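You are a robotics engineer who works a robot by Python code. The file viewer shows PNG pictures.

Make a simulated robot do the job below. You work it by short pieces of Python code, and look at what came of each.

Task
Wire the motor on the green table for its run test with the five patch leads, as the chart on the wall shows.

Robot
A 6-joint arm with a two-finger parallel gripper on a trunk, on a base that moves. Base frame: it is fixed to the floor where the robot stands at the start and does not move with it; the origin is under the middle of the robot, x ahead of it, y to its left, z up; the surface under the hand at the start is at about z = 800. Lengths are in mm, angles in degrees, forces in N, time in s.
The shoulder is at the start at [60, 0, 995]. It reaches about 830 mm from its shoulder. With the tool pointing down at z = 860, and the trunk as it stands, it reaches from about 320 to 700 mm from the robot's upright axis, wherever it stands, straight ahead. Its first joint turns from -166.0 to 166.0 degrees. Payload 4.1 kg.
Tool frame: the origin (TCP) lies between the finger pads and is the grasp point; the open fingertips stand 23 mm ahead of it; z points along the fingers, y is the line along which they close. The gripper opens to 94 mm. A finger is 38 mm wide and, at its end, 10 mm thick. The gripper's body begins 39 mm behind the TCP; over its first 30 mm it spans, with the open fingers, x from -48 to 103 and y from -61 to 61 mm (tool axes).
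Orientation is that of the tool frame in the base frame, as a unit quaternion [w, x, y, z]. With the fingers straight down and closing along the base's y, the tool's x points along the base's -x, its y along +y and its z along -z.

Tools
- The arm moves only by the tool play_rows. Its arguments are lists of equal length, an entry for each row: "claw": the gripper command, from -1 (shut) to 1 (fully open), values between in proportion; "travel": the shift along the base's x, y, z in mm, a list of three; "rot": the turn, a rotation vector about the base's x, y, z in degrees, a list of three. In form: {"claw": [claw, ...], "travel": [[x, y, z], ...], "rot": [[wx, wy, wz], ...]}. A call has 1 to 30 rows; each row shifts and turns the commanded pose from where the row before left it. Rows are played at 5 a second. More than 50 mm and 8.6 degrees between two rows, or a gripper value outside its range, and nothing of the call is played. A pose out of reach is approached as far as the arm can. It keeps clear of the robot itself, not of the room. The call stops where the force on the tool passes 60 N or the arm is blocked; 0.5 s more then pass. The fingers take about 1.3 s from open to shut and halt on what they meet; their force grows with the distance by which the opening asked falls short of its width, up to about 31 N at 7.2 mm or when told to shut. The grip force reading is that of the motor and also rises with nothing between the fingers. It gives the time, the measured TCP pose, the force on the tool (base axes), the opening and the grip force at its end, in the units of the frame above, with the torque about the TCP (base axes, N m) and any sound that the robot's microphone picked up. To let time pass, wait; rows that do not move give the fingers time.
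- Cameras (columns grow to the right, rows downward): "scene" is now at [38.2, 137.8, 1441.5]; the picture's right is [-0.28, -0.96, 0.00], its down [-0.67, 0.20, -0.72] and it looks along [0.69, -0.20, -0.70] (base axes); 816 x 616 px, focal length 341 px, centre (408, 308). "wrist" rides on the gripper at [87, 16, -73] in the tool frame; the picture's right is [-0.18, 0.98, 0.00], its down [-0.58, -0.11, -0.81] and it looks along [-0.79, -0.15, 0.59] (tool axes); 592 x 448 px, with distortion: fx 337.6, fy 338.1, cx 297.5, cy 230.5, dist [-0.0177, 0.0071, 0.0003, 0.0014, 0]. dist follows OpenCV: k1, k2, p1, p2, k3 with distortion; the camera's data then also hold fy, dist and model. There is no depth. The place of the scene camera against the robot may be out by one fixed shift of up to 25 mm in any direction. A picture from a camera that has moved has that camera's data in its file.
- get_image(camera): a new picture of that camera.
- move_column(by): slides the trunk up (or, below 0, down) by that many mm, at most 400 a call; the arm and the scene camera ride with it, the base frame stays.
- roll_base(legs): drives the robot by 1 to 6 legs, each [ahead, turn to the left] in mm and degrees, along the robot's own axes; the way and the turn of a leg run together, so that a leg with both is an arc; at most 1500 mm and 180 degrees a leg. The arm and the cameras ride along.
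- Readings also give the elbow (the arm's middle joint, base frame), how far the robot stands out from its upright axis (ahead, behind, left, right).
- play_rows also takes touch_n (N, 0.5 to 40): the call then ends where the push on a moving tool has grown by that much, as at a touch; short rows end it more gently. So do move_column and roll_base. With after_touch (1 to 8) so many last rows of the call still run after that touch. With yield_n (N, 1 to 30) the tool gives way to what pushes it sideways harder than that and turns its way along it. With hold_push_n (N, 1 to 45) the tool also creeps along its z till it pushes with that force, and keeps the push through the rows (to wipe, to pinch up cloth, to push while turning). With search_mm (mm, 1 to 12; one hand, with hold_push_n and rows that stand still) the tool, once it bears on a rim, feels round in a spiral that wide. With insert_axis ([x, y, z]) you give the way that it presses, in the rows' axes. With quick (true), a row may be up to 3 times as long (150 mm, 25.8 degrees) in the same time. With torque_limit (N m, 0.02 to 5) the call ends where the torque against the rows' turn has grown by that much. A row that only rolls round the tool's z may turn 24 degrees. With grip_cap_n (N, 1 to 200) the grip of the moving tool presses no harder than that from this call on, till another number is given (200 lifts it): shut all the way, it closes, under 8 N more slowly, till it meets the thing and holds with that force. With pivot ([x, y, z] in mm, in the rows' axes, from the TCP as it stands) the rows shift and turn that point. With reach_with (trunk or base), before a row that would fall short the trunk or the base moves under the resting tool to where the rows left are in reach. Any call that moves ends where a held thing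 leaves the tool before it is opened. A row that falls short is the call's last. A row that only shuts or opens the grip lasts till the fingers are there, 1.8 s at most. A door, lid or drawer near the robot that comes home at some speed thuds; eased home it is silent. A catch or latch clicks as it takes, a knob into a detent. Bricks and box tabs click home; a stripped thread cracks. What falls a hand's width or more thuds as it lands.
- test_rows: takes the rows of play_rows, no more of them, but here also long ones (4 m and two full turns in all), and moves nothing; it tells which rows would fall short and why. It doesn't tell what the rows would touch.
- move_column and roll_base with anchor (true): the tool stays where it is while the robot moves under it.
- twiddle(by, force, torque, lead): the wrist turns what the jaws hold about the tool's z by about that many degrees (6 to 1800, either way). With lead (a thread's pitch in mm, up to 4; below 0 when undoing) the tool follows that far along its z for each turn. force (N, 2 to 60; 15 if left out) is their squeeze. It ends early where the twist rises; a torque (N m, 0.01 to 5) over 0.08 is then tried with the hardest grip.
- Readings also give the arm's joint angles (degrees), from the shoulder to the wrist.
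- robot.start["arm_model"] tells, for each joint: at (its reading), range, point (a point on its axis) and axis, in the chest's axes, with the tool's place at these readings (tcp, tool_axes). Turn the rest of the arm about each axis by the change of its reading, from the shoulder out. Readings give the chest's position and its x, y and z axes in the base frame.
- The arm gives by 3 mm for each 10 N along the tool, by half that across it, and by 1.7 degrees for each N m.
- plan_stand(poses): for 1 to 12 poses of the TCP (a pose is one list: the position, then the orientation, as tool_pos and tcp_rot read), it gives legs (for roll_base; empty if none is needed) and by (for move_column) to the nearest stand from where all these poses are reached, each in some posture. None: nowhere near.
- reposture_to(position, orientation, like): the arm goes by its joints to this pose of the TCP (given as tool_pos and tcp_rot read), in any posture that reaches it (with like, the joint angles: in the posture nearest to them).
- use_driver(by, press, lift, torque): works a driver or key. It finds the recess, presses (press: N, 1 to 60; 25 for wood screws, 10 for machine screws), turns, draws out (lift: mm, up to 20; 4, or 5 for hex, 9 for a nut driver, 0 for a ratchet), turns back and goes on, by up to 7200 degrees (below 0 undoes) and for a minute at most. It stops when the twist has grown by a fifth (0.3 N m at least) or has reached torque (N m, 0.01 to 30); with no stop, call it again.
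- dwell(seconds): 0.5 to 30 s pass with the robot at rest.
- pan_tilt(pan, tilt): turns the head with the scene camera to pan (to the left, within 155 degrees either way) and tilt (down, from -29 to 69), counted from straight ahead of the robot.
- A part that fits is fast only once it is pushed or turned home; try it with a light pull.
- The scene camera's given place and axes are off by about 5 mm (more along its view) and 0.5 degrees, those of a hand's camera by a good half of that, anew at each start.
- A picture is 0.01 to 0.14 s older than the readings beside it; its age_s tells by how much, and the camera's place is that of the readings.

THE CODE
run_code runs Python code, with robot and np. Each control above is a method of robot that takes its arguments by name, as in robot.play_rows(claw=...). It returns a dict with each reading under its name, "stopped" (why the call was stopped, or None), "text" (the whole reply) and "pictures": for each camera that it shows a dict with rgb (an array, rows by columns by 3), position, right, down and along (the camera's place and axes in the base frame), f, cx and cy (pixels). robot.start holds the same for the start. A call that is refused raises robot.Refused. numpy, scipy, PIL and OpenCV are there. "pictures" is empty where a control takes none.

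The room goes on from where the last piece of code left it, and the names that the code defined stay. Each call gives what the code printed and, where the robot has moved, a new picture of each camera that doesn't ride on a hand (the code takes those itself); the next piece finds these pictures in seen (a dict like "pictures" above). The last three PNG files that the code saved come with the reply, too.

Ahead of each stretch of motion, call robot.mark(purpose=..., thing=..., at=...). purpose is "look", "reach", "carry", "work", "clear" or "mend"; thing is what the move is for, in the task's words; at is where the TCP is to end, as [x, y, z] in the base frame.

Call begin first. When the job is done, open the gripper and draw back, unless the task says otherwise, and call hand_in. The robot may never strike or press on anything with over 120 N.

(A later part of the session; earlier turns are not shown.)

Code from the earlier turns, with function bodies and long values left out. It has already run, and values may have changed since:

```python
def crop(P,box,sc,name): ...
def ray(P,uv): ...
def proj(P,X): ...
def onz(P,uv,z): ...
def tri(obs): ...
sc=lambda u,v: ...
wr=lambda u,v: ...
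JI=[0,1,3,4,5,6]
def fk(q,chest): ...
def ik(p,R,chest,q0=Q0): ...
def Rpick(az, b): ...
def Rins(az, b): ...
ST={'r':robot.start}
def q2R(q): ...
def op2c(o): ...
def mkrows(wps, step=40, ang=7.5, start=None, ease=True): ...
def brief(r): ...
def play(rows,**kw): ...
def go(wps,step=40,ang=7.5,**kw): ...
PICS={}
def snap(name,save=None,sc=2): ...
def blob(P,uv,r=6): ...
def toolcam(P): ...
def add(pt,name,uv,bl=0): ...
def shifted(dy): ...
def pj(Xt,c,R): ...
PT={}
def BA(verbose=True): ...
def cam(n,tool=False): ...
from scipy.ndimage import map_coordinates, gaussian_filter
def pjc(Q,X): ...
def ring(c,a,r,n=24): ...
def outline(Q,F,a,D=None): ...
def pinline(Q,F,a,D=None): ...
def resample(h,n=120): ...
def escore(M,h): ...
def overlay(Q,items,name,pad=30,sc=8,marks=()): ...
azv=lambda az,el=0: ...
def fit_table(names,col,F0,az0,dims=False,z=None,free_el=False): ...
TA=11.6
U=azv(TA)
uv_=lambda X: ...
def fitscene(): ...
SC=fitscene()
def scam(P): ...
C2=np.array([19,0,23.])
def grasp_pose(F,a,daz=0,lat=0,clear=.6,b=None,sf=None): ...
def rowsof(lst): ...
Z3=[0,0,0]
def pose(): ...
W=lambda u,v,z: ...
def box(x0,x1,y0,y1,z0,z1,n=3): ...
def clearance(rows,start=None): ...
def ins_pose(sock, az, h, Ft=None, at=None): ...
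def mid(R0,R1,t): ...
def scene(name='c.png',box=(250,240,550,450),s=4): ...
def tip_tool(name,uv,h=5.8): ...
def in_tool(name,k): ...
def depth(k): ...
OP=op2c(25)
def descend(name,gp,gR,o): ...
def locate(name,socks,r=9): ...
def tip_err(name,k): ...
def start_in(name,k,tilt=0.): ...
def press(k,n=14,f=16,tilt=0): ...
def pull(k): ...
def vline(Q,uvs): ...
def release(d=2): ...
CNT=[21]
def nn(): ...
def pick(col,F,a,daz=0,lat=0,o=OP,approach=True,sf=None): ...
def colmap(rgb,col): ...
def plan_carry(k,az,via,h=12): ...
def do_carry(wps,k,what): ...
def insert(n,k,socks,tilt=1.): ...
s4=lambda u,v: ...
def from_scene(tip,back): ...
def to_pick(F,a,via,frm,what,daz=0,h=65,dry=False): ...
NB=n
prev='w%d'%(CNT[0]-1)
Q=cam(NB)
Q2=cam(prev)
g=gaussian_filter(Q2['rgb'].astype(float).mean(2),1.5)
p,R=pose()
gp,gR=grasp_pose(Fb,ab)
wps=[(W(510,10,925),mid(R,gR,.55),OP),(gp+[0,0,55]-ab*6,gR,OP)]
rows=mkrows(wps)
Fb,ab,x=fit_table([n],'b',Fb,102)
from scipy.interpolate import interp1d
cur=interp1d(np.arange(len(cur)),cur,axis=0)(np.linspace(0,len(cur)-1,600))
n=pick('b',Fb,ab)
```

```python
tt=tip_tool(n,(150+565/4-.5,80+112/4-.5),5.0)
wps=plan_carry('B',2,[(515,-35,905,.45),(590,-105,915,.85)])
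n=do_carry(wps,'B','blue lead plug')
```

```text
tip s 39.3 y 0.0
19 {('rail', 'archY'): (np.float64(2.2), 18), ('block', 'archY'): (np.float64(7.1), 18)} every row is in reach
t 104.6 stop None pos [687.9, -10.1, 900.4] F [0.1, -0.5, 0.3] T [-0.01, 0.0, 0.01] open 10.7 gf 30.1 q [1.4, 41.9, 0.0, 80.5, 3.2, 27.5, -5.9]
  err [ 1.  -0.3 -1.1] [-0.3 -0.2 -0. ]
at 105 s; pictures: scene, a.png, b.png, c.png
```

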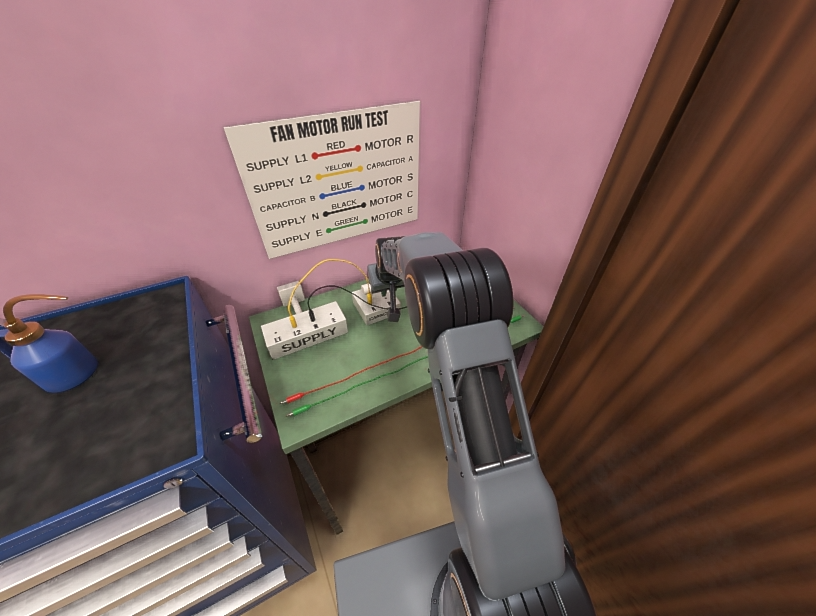

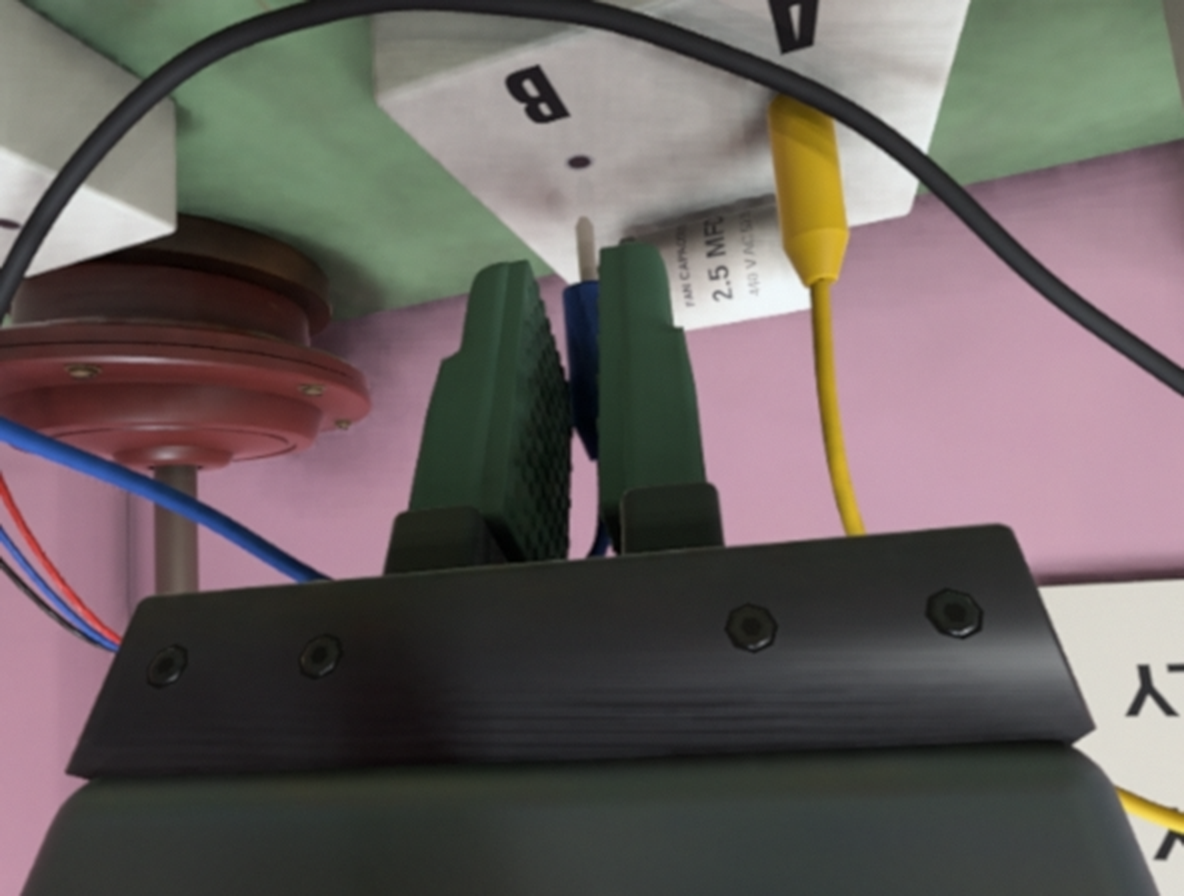

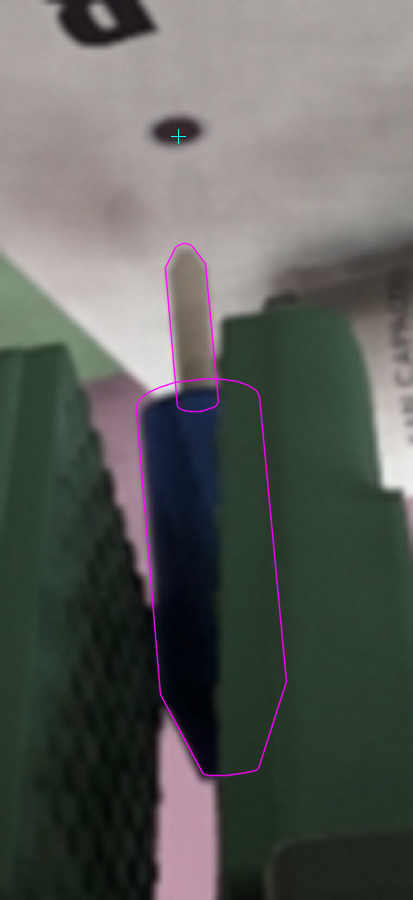

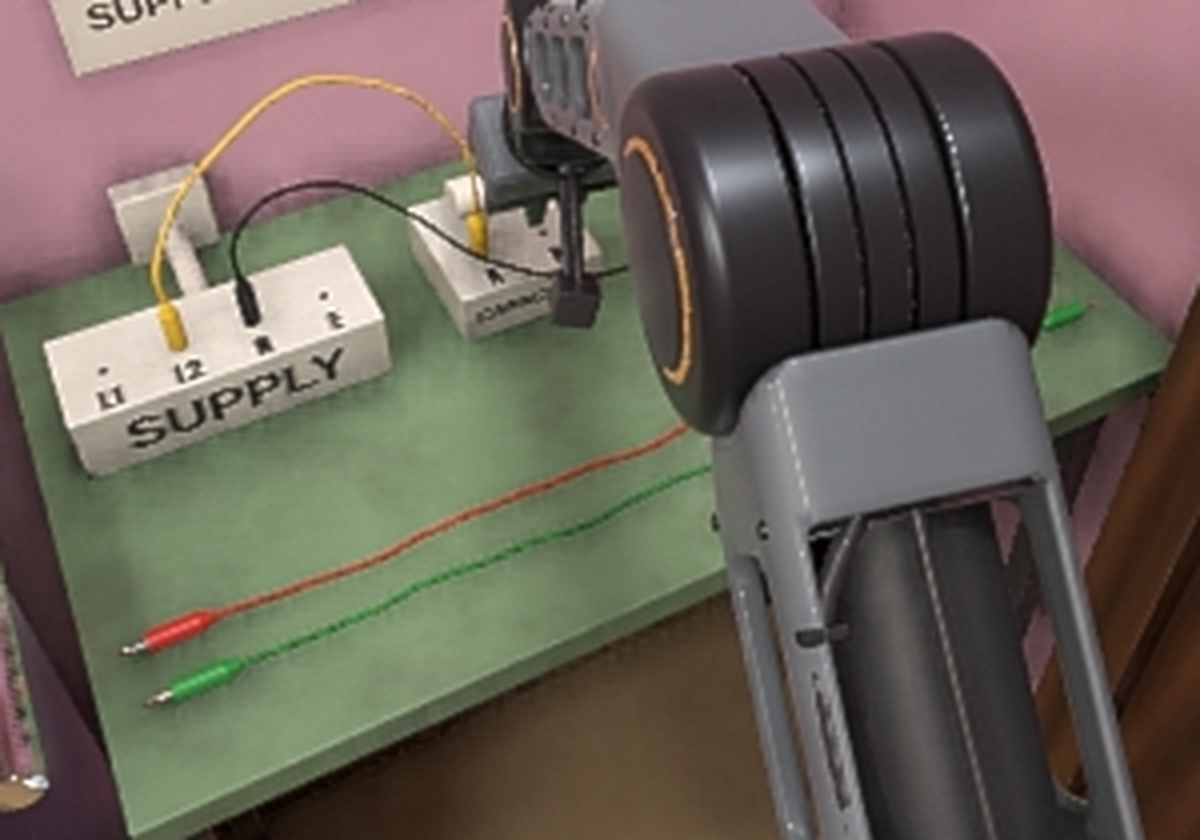

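```python
tt=tip_tool(n,(291.2,107.7),5.0)
print(insert(n,'B',['B'],tilt=0))
```

```text
tip s 39.1 y 0.2
B [-0.4 -1.2] 
tip-sock [ 1.2 -0.5 11.5]
t 106.7 stop None pos [685.9, -9.5, 884.1] F [-0.9, 0.6, 3.9] T [0.03, -0.05, -0.02] open 10.7 gf 31.3 q [1.3, 43.1, 0.0, 81.7, 3.5, 24.9, -6.1]
depth [-0.5  0.7 -5.4]
t 109.8 stop stopped in row 13: the force on the tool changed by as much as was asked; the commanded pose now lies on the row's line, as far along as the tool got pos [686.0, -9.6, 870.5] F [1.0, -0.1, 2.1] T [-0.06, -0.11, -0.04] open 10.7 gf 30.3 q [1.4, 43.9, 0.0, 82.6, 4.3, 22.5, -6.7]
depth [  0.1   0.3 -17.4] C2 2.2 heard snap
t 110.6 stop None pos [685.7, -9.7, 871.0] F [2.8, -1.5, -3.7] T [-0.01, 0.0, -0.02] open 10.7 gf 30.5 q [1.4, 44.1, 0.0, 81.7, 3.9, 24.5, -6.8]
pull depth [ -1.6   0.6 -17.4] [2.82, -0.91, -3.98] None
True
at 111 s; pictures: scene, a.png
```

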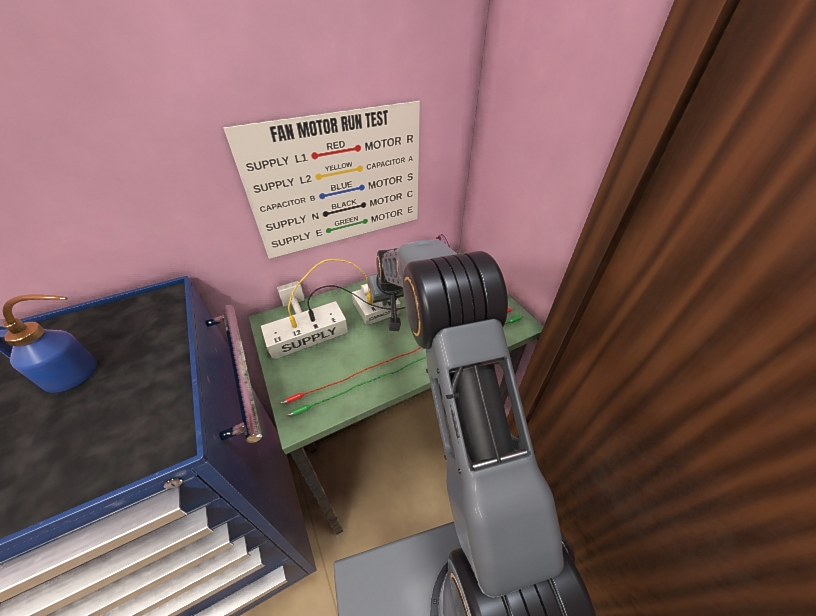

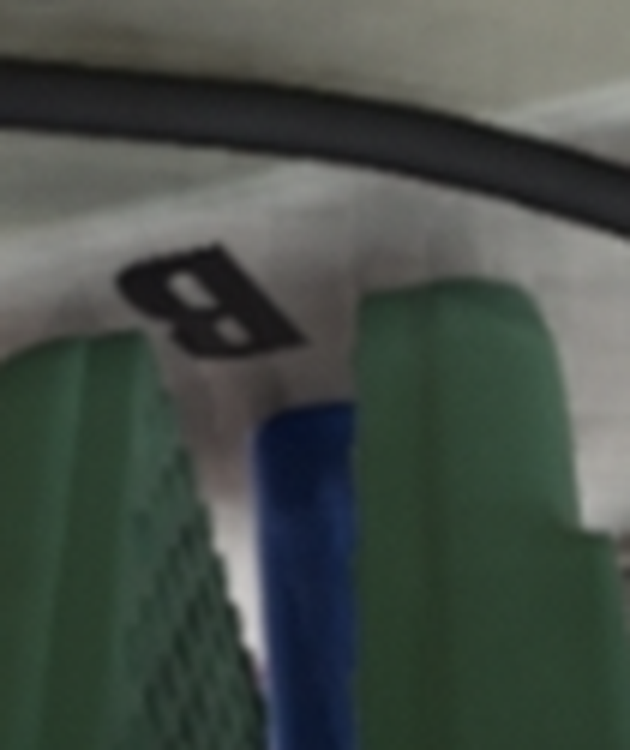

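```python
p,R=pose();out=p-R[:,2]*25+W(-12,2,0);Rh=Rpick(TA-125,50)
wps=[(out,R,OP),(W(600,-135,945),R,OP),(W(545,-200,975),mid(R,Rh,.5),OP),(W(495,-300,930),Rh,OP)]
rows=mkrows(wps);print(clearance(rows),robot.test_rows(**rows)['text'])
robot.mark(purpose='clear',thing='blue plug in CAPACITOR B',at=out.tolist());release()
robot.mark(purpose='reach',thing='blue lead, second plug',at=wps[-1][0].tolist())
go(wps,step=40);n=nn();snap(n,'a.png');scene()
```

```text
{('rail', 'archY'): (np.float64(18.4), 0), ('block', 'archY'): (np.float64(23.2), 0)} every row is in reach
t 112.1 stop None pos [685.5, -9.5, 870.8] F [0.8, -0.7, -0.3] T [-0.03, -0.01, 0.02] open 24.7 gf 0.0 q [1.3, 44.1, 0.0, 82.0, 3.7, 23.8, -6.7]
t 116.0 stop None pos [544.8, -193.4, 930.2] F [0.2, 0.5, -0.2] T [0.02, 0.02, 0.01] open 24.7 gf 0.0 q [7.4, 43.5, 0.0, 79.4, -48.2, 80.3, -55.0]
  err [-0.5  0.6  0.2] [ 0.1  0.1 -0.2]
at 116 s; pictures: scene, a.png, c.png
```

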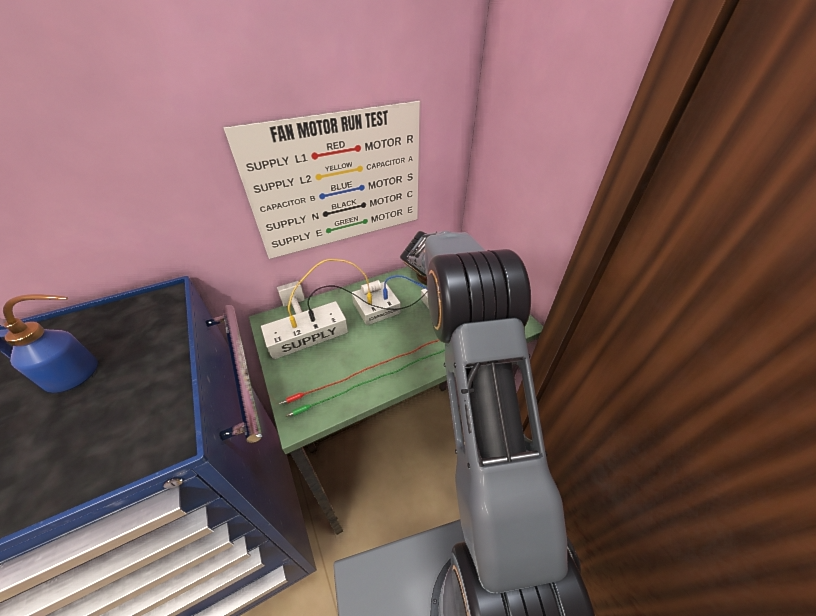

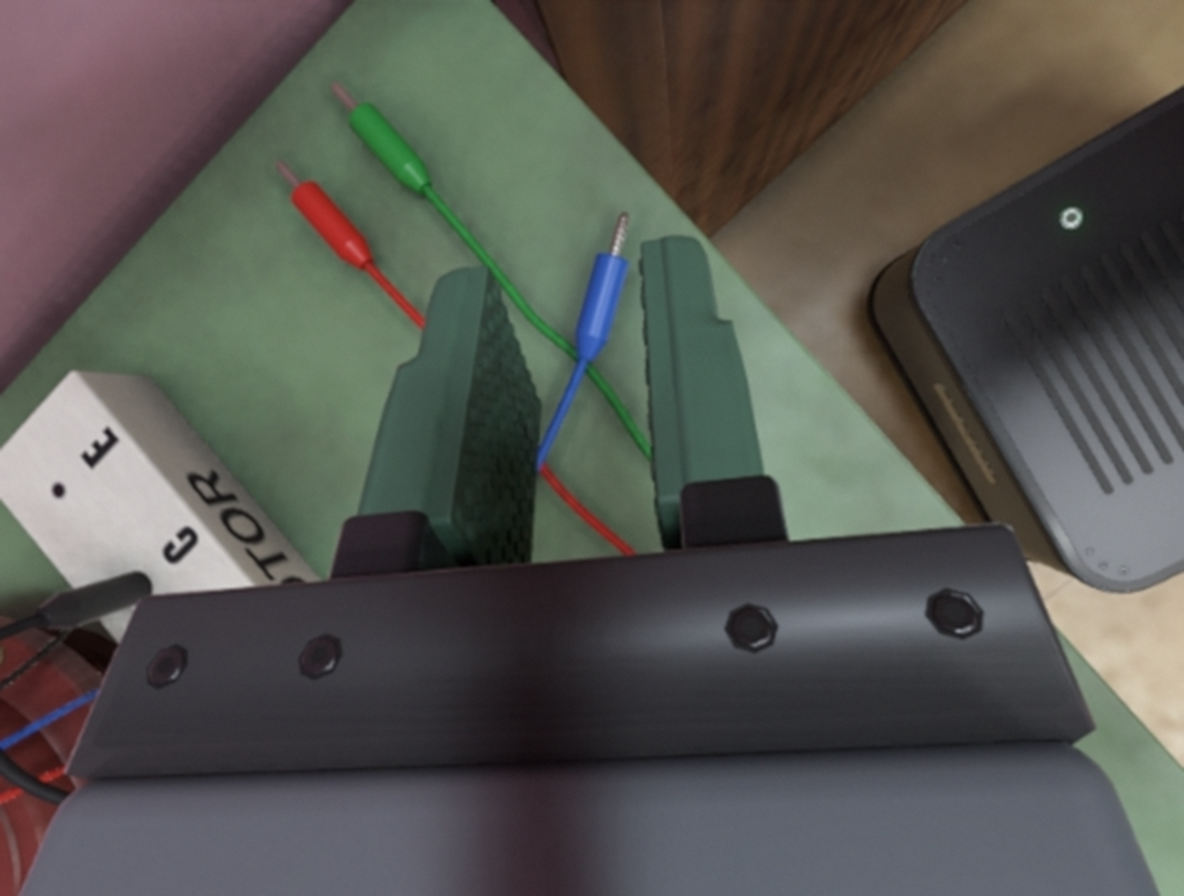

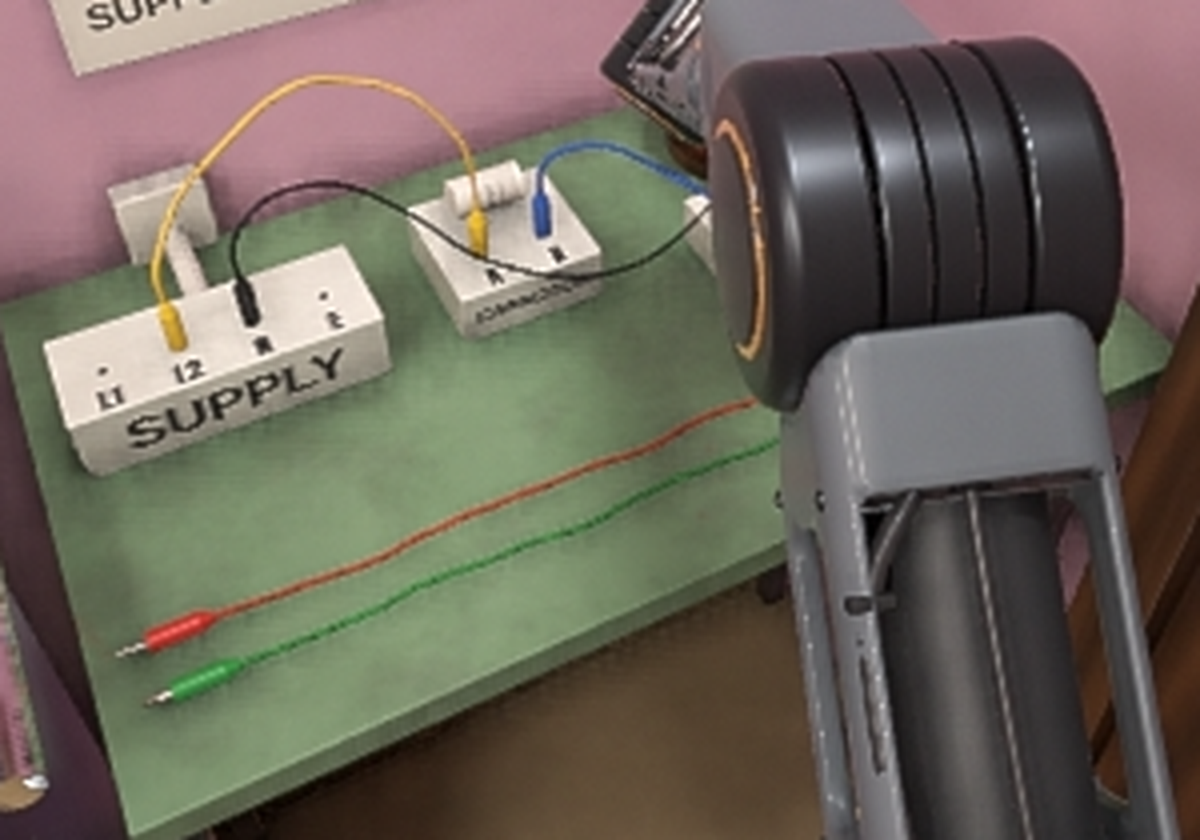

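```python
locate(n,['Em'],7);Q=cam(n)
Fb,ab,x=fit_table([n],'b',onz(Q,wr(612,258),806),TA-140);print(uv_(Fb),x[2]-TA);overlay(Q,[(Fb,ab)],'b.png')
lt=np.cross([0,0,1],ab);c1=Fb-22*ab
for uv in [(500,278),(520,304),(540,326),(560,343),(575,355),(592,372),(610,395),(630,425),(650,455)]:
    X=onz(Q,wr(*uv),802);print(uv_(X),'s',round((X-c1)@ab,1),'lat',round((X-c1)@lt,1))
gp,gR=grasp_pose(Fb,ab);print(clearance(mkrows([(gp+[0,0,40],gR,OP),(gp,gR,OP)],step=10)),ik(gp,gR,np.array([0,0,995.]),np.array(ST['r']['joint angles'])[JI]))
```

```text
Em [-0.3  0.4] 
b fit [ 523.7 -247.1 -136.3] score 0.5
[ 463.4 -347.3  806. ] -147.869660405787
[ 497.6 -371.9  802. ] s 6.0 lat 39.0
[ 498.4 -359.8  802. ] s -1.0 lat 29.3
[ 498.3 -348.9  802. ] s -6.7 lat 19.9
[ 496.9 -339.4  802. ] s -10.7 lat 11.1
[ 495.8 -332.5  802. ] s -13.3 lat 4.7
[ 495.2 -323.8  802. ] s -17.5 lat -3.0
[ 495.9 -313.2  802. ] s -23.7 lat -11.6
[ 497.6 -300.4  802. ] s -32.0 lat -21.5
[ 499.4 -287.6  802. ] s -40.3 lat -31.4
{('rail', 'table'): (np.float64(24.2), 11), ('block', 'table'): (np.float64(29.5), 11), ('block', 'mot'): (np.float64(28.9), 11), ('wrist', 'mot'): (np.float64(29.6), 11)} (array([ 11.2,  70.1,  52.3, -45.8,  98.7, -44.3]), np.float64(5.030157498743845e-13))
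at 116 s; pictures: b.png
```

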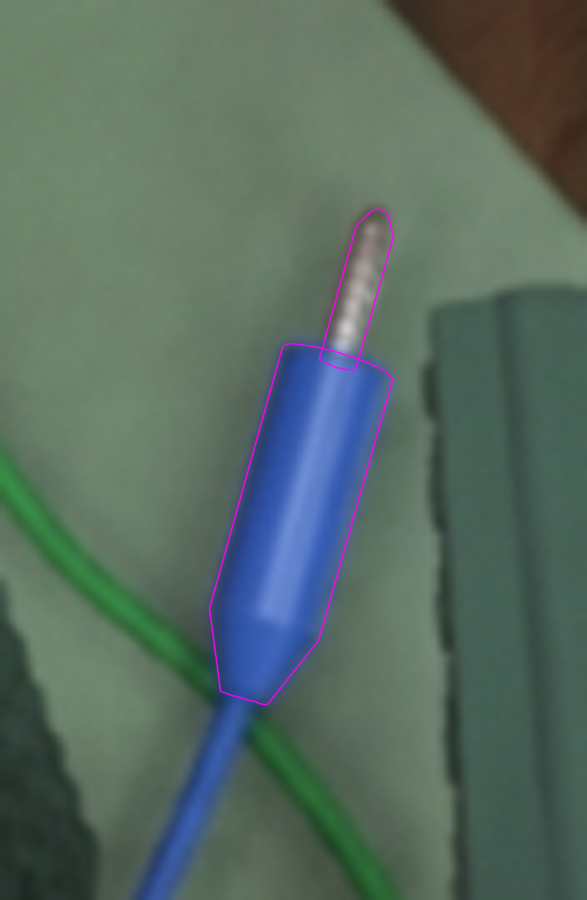

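```python
gp,gR=grasp_pose(Fb,ab,daz=-3);o=op2c(19.5)
robot.mark(purpose='reach',thing='blue lead, second plug',at=gp.tolist())
go([(gp+[0,0,45],gR,o),(gp+[0,0,14],gR,o)],step=28)
n=nn();snap(n,'a.png');F2,a2,x=fit_table([n],'b',Fb,x[2]);print(uv_(F2-Fb),x[2]-TA);overlay(cam(n),[(F2,a2)],'b.png');scene()
```

```text
t 117.6 stop None pos [548.0, -226.5, 842.3] F [0.2, 0.5, 0.2] T [0.04, 0.03, -0.02] open 19.7 gf 0.1 q [11.9, 70.8, 0.0, 48.5, -44.6, 102.7, -45.0]
  err [ 0.4 -1.6 -0.3] [-0.   0.1 -0.3]
b fit [ 523.5 -247.4 -136.6] score 0.36
[-0.3 -0.3  0. ] -148.1722719821722
at 118 s; pictures: scene, a.png, b.png, c.png
```

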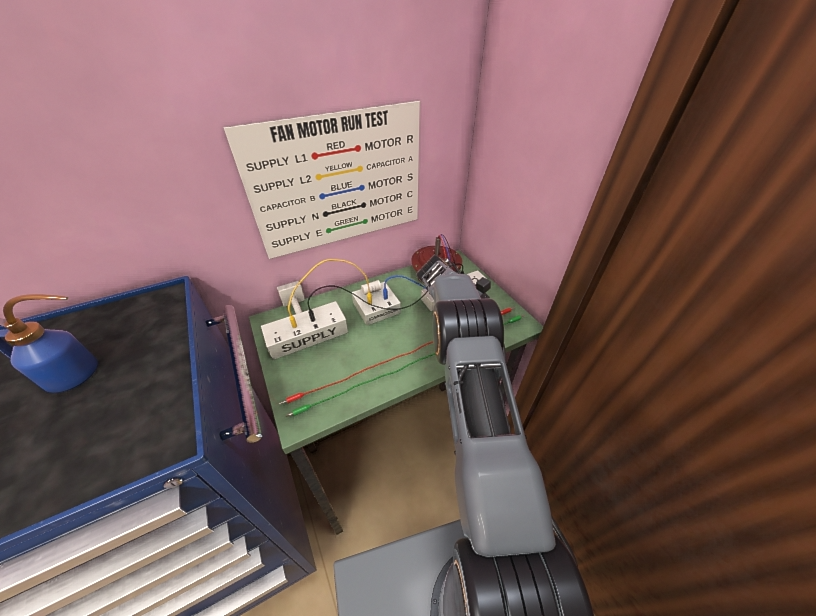

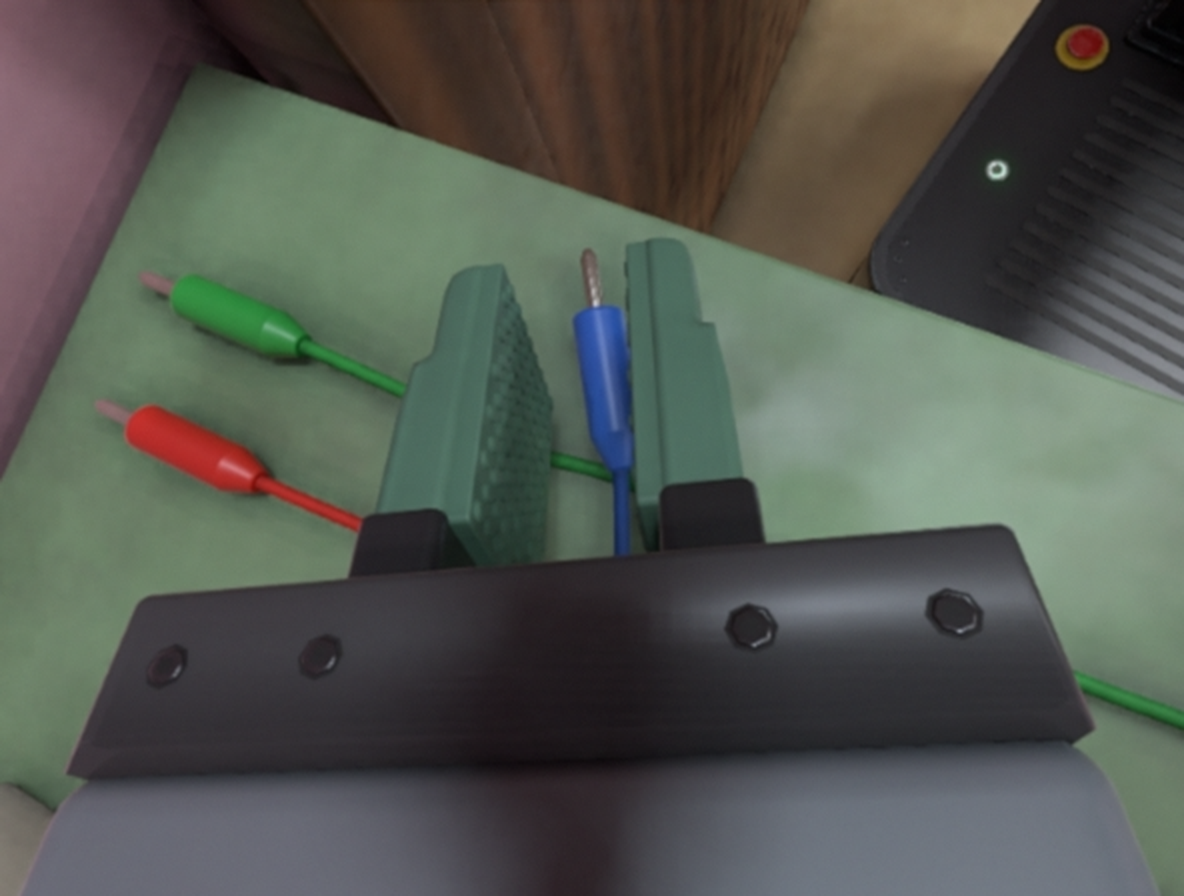

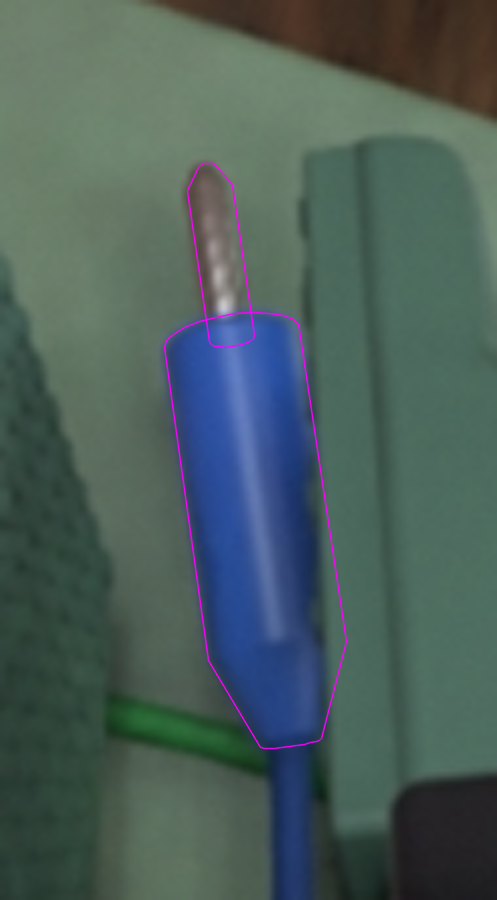

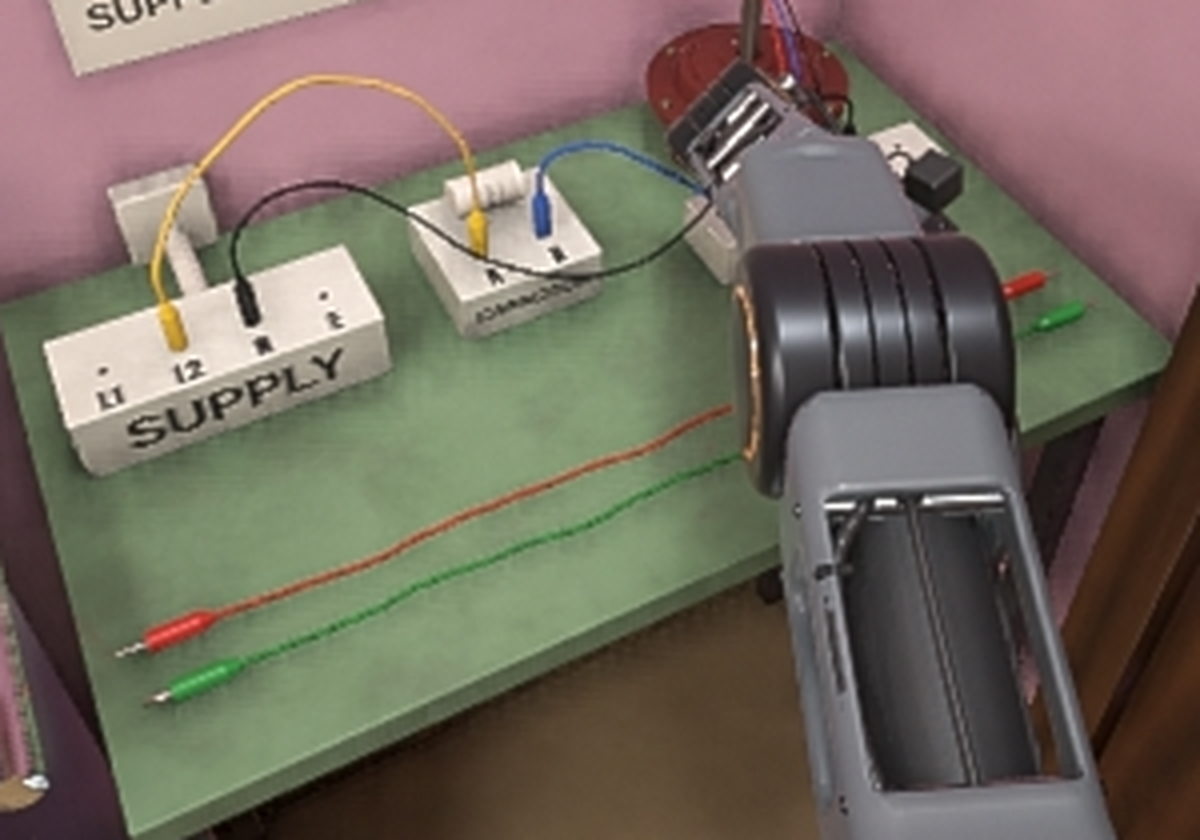

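```python
n=pick('b',F2,a2,daz=-3,o=o,approach=False)
```

```text
b fit [ 523.5 -247.4 -136.5] score 0.36
moved [ 0. -0.  0.] -148.13832828006596
t 119.1 stop None pos [547.9, -224.8, 830.0] F [0.5, 0.1, 0.5] T [0.01, 0.04, 0.01] open 19.7 gf 0.0 q [11.7, 71.8, 0.0, 48.6, -44.3, 101.6, -43.8]
C1 [ 482.5 -335.5  802. ] [0.09, -0.21, 0.01]
t 120.3 stop None pos [547.9, -224.8, 829.9] F [0.3, 0.0, -0.6] T [-0.04, 0.01, 0.01] open 10.6 gf 31.0 q [11.7, 71.8, 0.0, 48.6, -44.3, 101.6, -43.8]
at 120 s; pictures: scene, a.png, b.png
```

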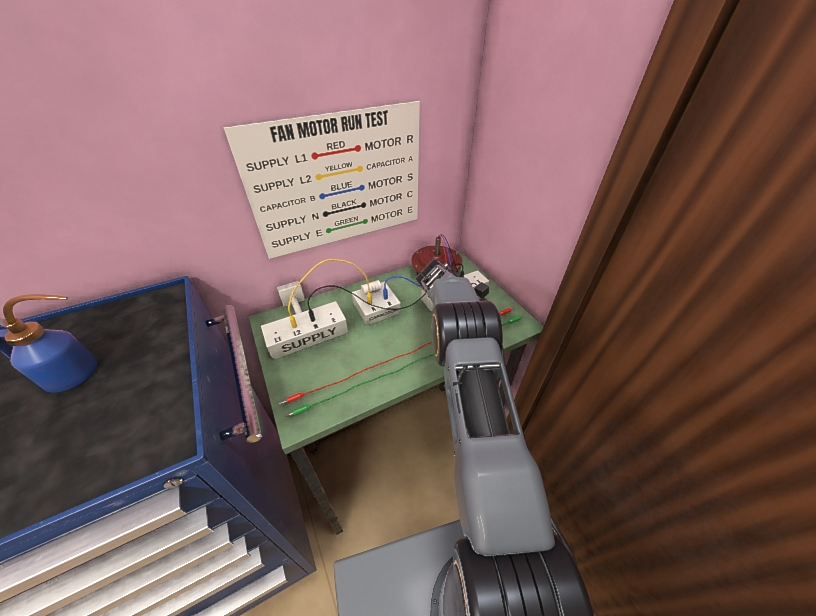

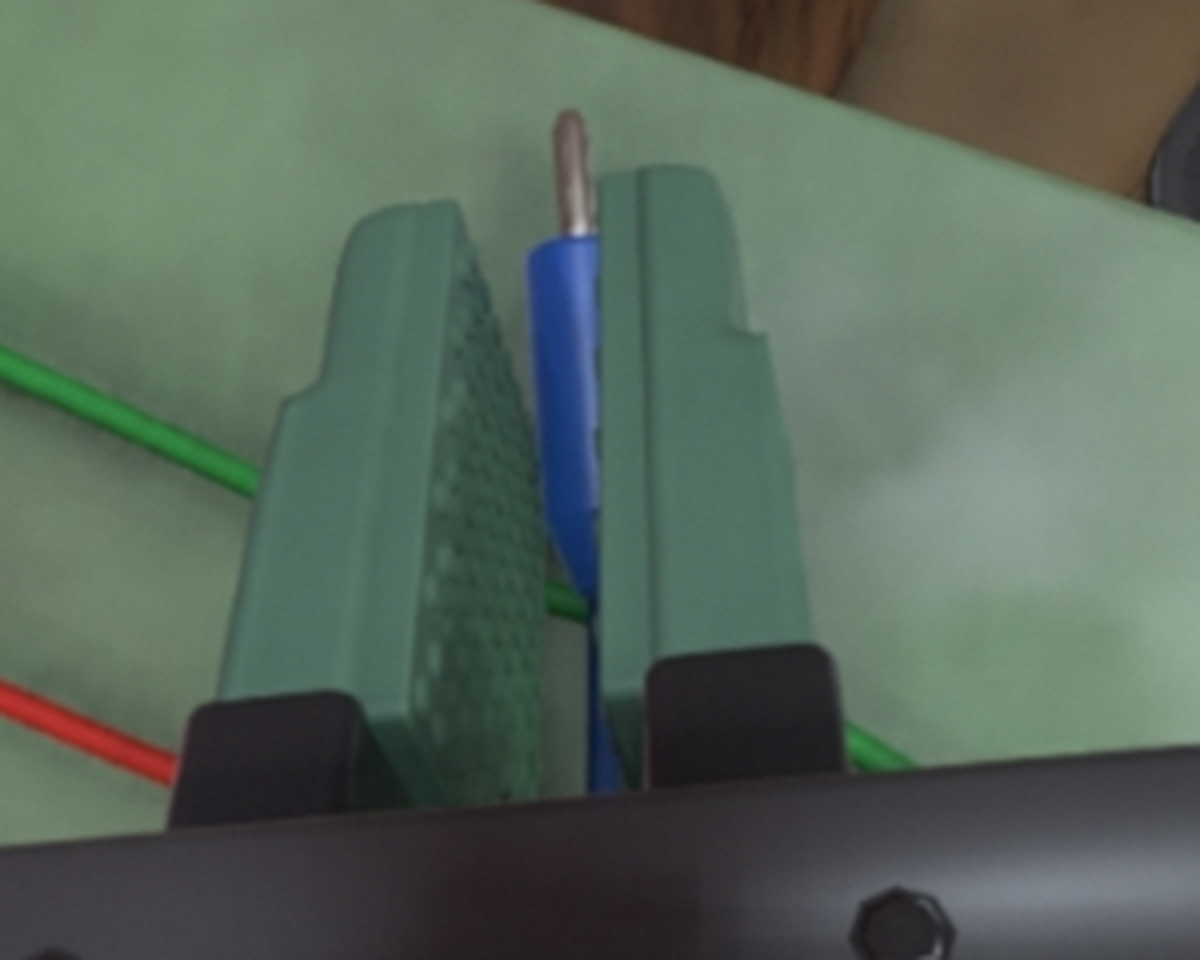

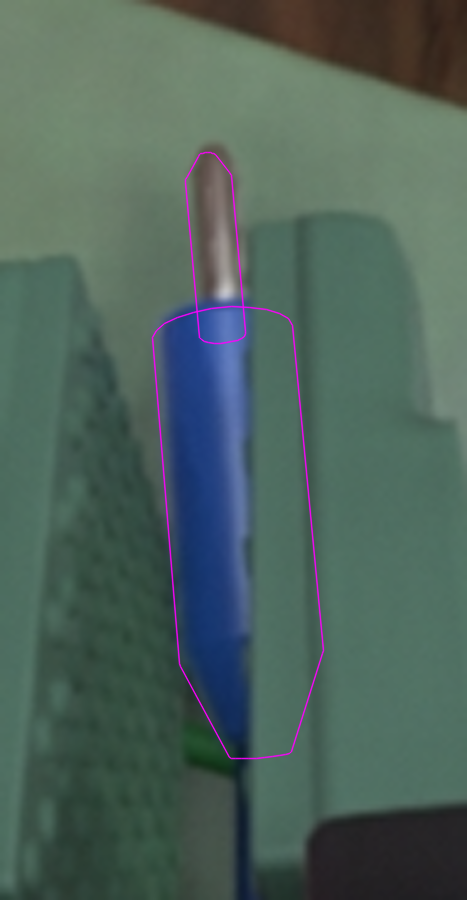

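```python
tt=tip_tool(n,(150+568/4-.5,80+107/4-.5),4.6)
wps=plan_carry('S',12,[(525,-322,905,.42),(580,-322,915,.85)])
```

```text
tip s 40.0 y 0.4
16 {} every row is in reach
at 120 s; pictures: scene
```

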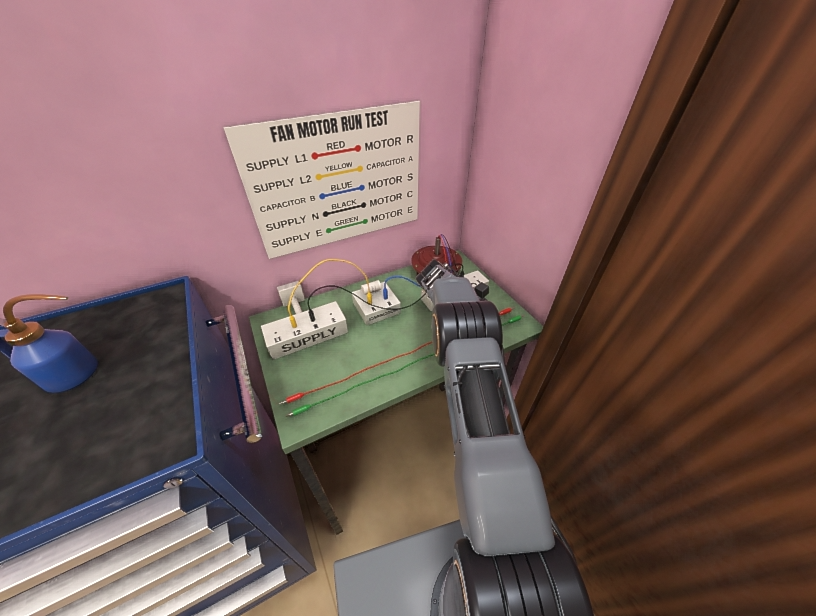

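```python
n=do_carry(wps,'S','blue lead plug')
```

```text
t 123.9 stop None pos [694.1, -192.1, 897.8] F [0.2, -0.1, 0.2] T [0.01, 0.02, 0.0] open 10.6 gf 30.9 q [21.1, 51.4, 0.0, 63.6, 24.3, 42.2, -48.2]
  err [ 2.1  0.1 -0.6] [0.1 0.3 0.4]
at 124 s; pictures: scene, a.png, b.png, c.png
```

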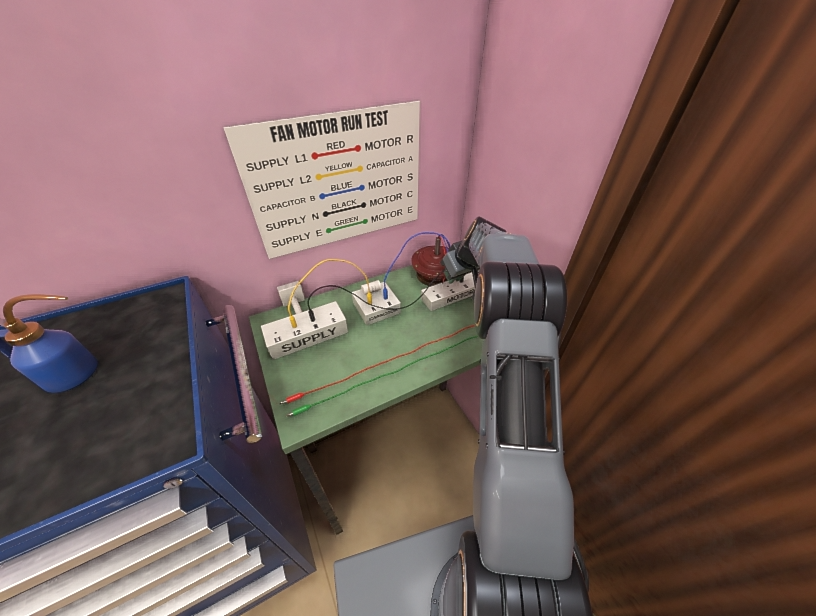

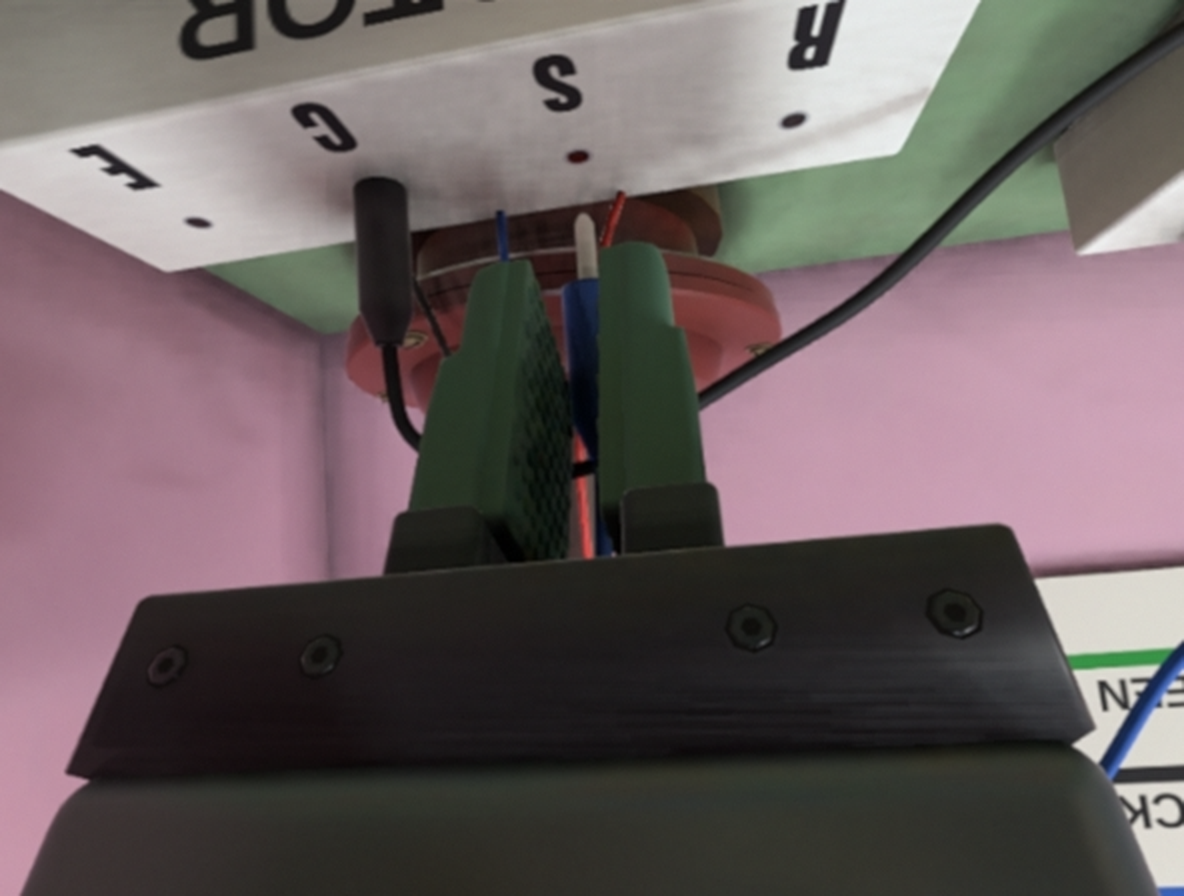

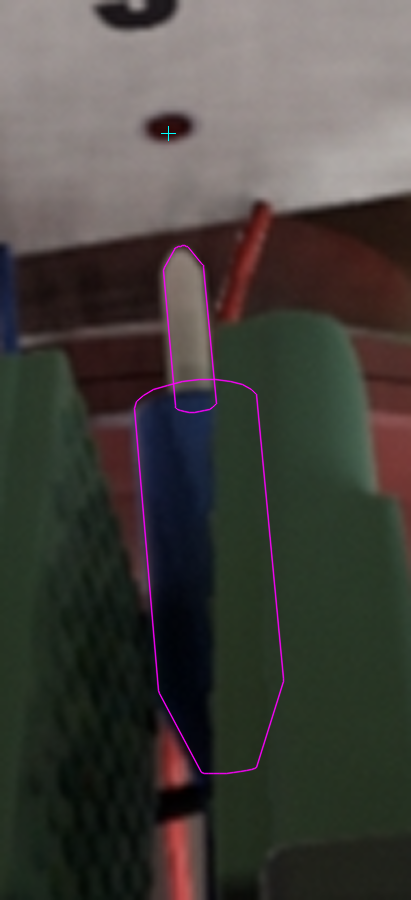

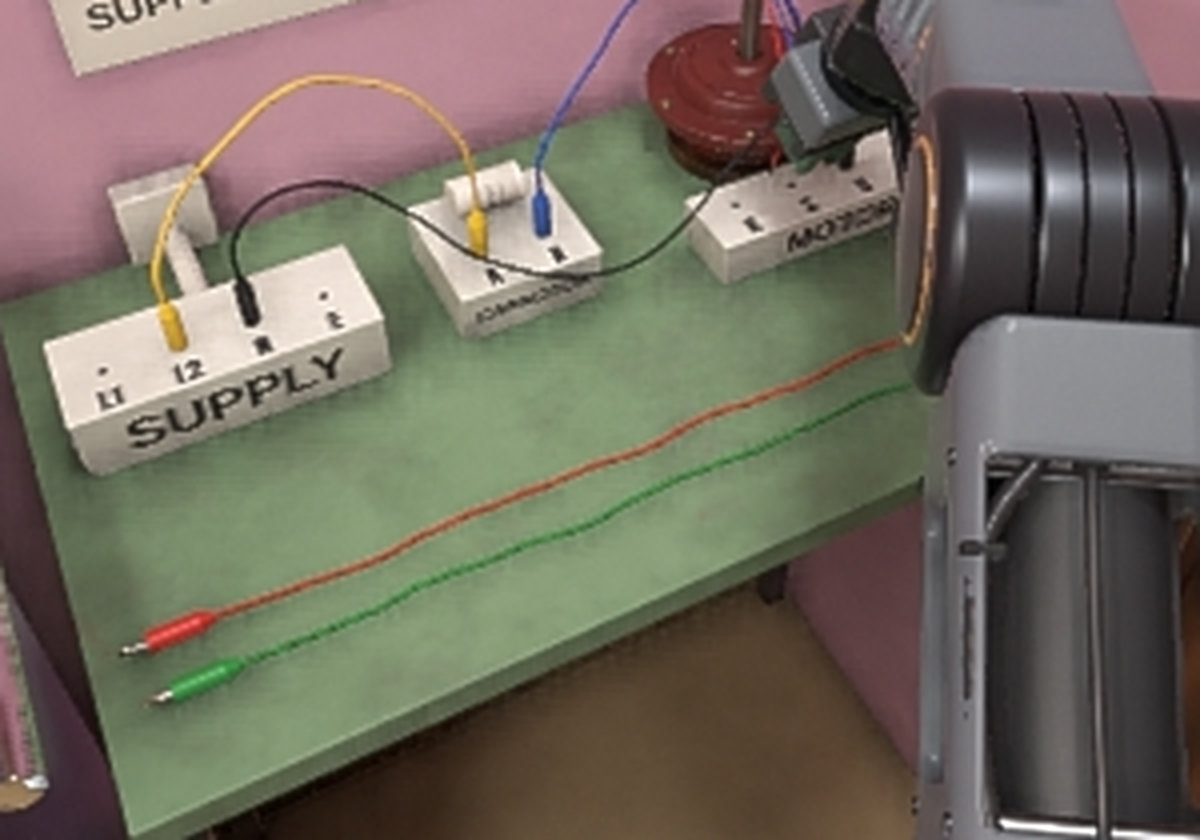

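```python
tt=tip_tool(n,(291.2,106.2),4.6)
print(insert(n,'S',['Em','S','R'],tilt=0))
```

```text
tip s 40.0 y 0.2
Em [ 0.3 -1.4] S [ 0.1 -1.5] R [-0.2 -1.5] 
tip-sock [ 1.7 -0.2 12. ]
t 126.5 stop stopped in row 9: the force on the tool changed by as much as was asked; the commanded pose now lies on the row's line, as far along as the tool got pos [690.2, -192.1, 882.2] F [0.6, -0.8, 0.4] T [0.0, -0.01, -0.01] open 10.6 gf 31.2 q [21.3, 51.9, 0.0, 65.4, 26.0, 39.9, -50.4]
depth [-1.2  0.3 -3.3]
CHECK
False
at 127 s; pictures: scene, a.png
```

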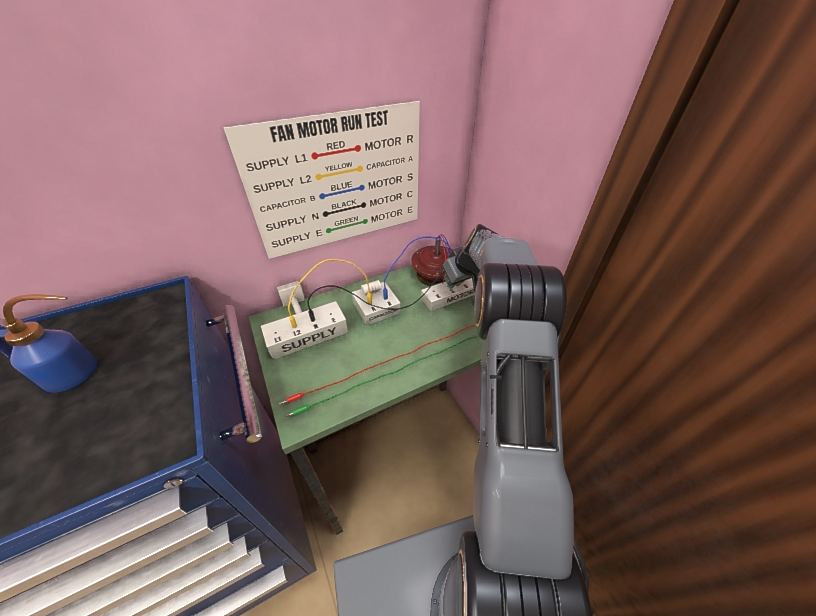

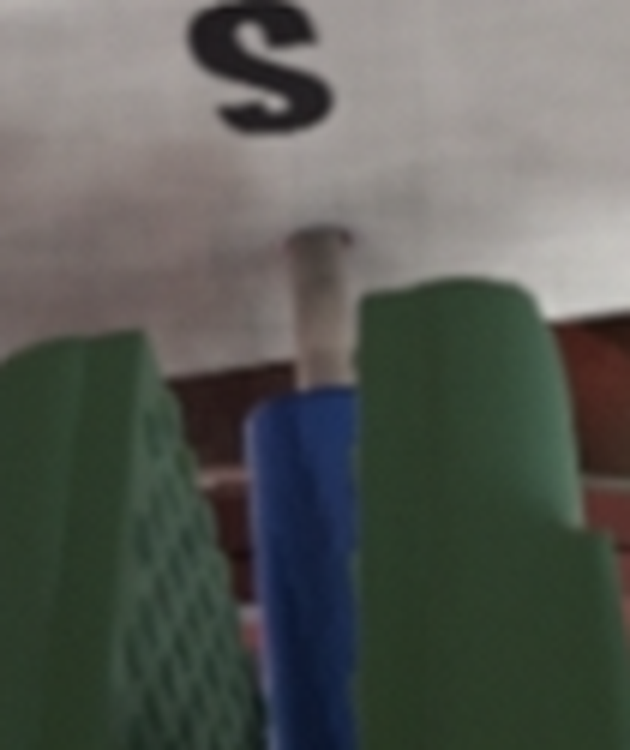

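```python
n='w%d'%CNT[0];locate(n,['Em','R'],9);e=tip_err(n,'S');print(uv_(e))
corr=np.clip(-e*[1,1,0]*.7,-1,1)
rows=rowsof([(-1,corr+[0,0,-1.5])]+[(-1,[0,0,-2])]*16+[(-1,Z3)])
r=play(rows,touch_n=18);p,R=pose();print('depth',depth('S'),'C2',(p+R@C2-PT['S'])[2],r.get('heard'))
if r.get('heard')=='snap': pull('S')
crop(snap(nn()),(240,75,345,200),6,'a.png')
```

```text
Em [0.3 0.3] R [ 0.9 -0.1] 
[-1.   0.  -3.5]
t 130.1 stop stopped in row 15: the force on the tool changed by as much as was asked; the commanded pose now lies on the row's line, as far along as the tool got pos [691.2, -193.3, 867.8] F [0.8, 0.0, 2.2] T [0.04, -0.08, 0.01] open 10.6 gf 31.1 q [21.2, 52.9, 0.0, 66.6, 27.6, 37.1, -52.0]
depth [  0.2  -0.6 -18.1] C2 2.4585487197193743 snap
t 130.9 stop None pos [691.1, -193.3, 868.3] F [1.7, 2.4, -2.2] T [0.05, 0.01, 0.03] open 10.6 gf 30.9 q [21.1, 53.2, 0.0, 65.6, 25.8, 38.6, -50.3]
pull depth [ -1.2  -0.4 -18.1] [2.06, 1.15, -1.51] None
at 131 s; pictures: scene, a.png
```

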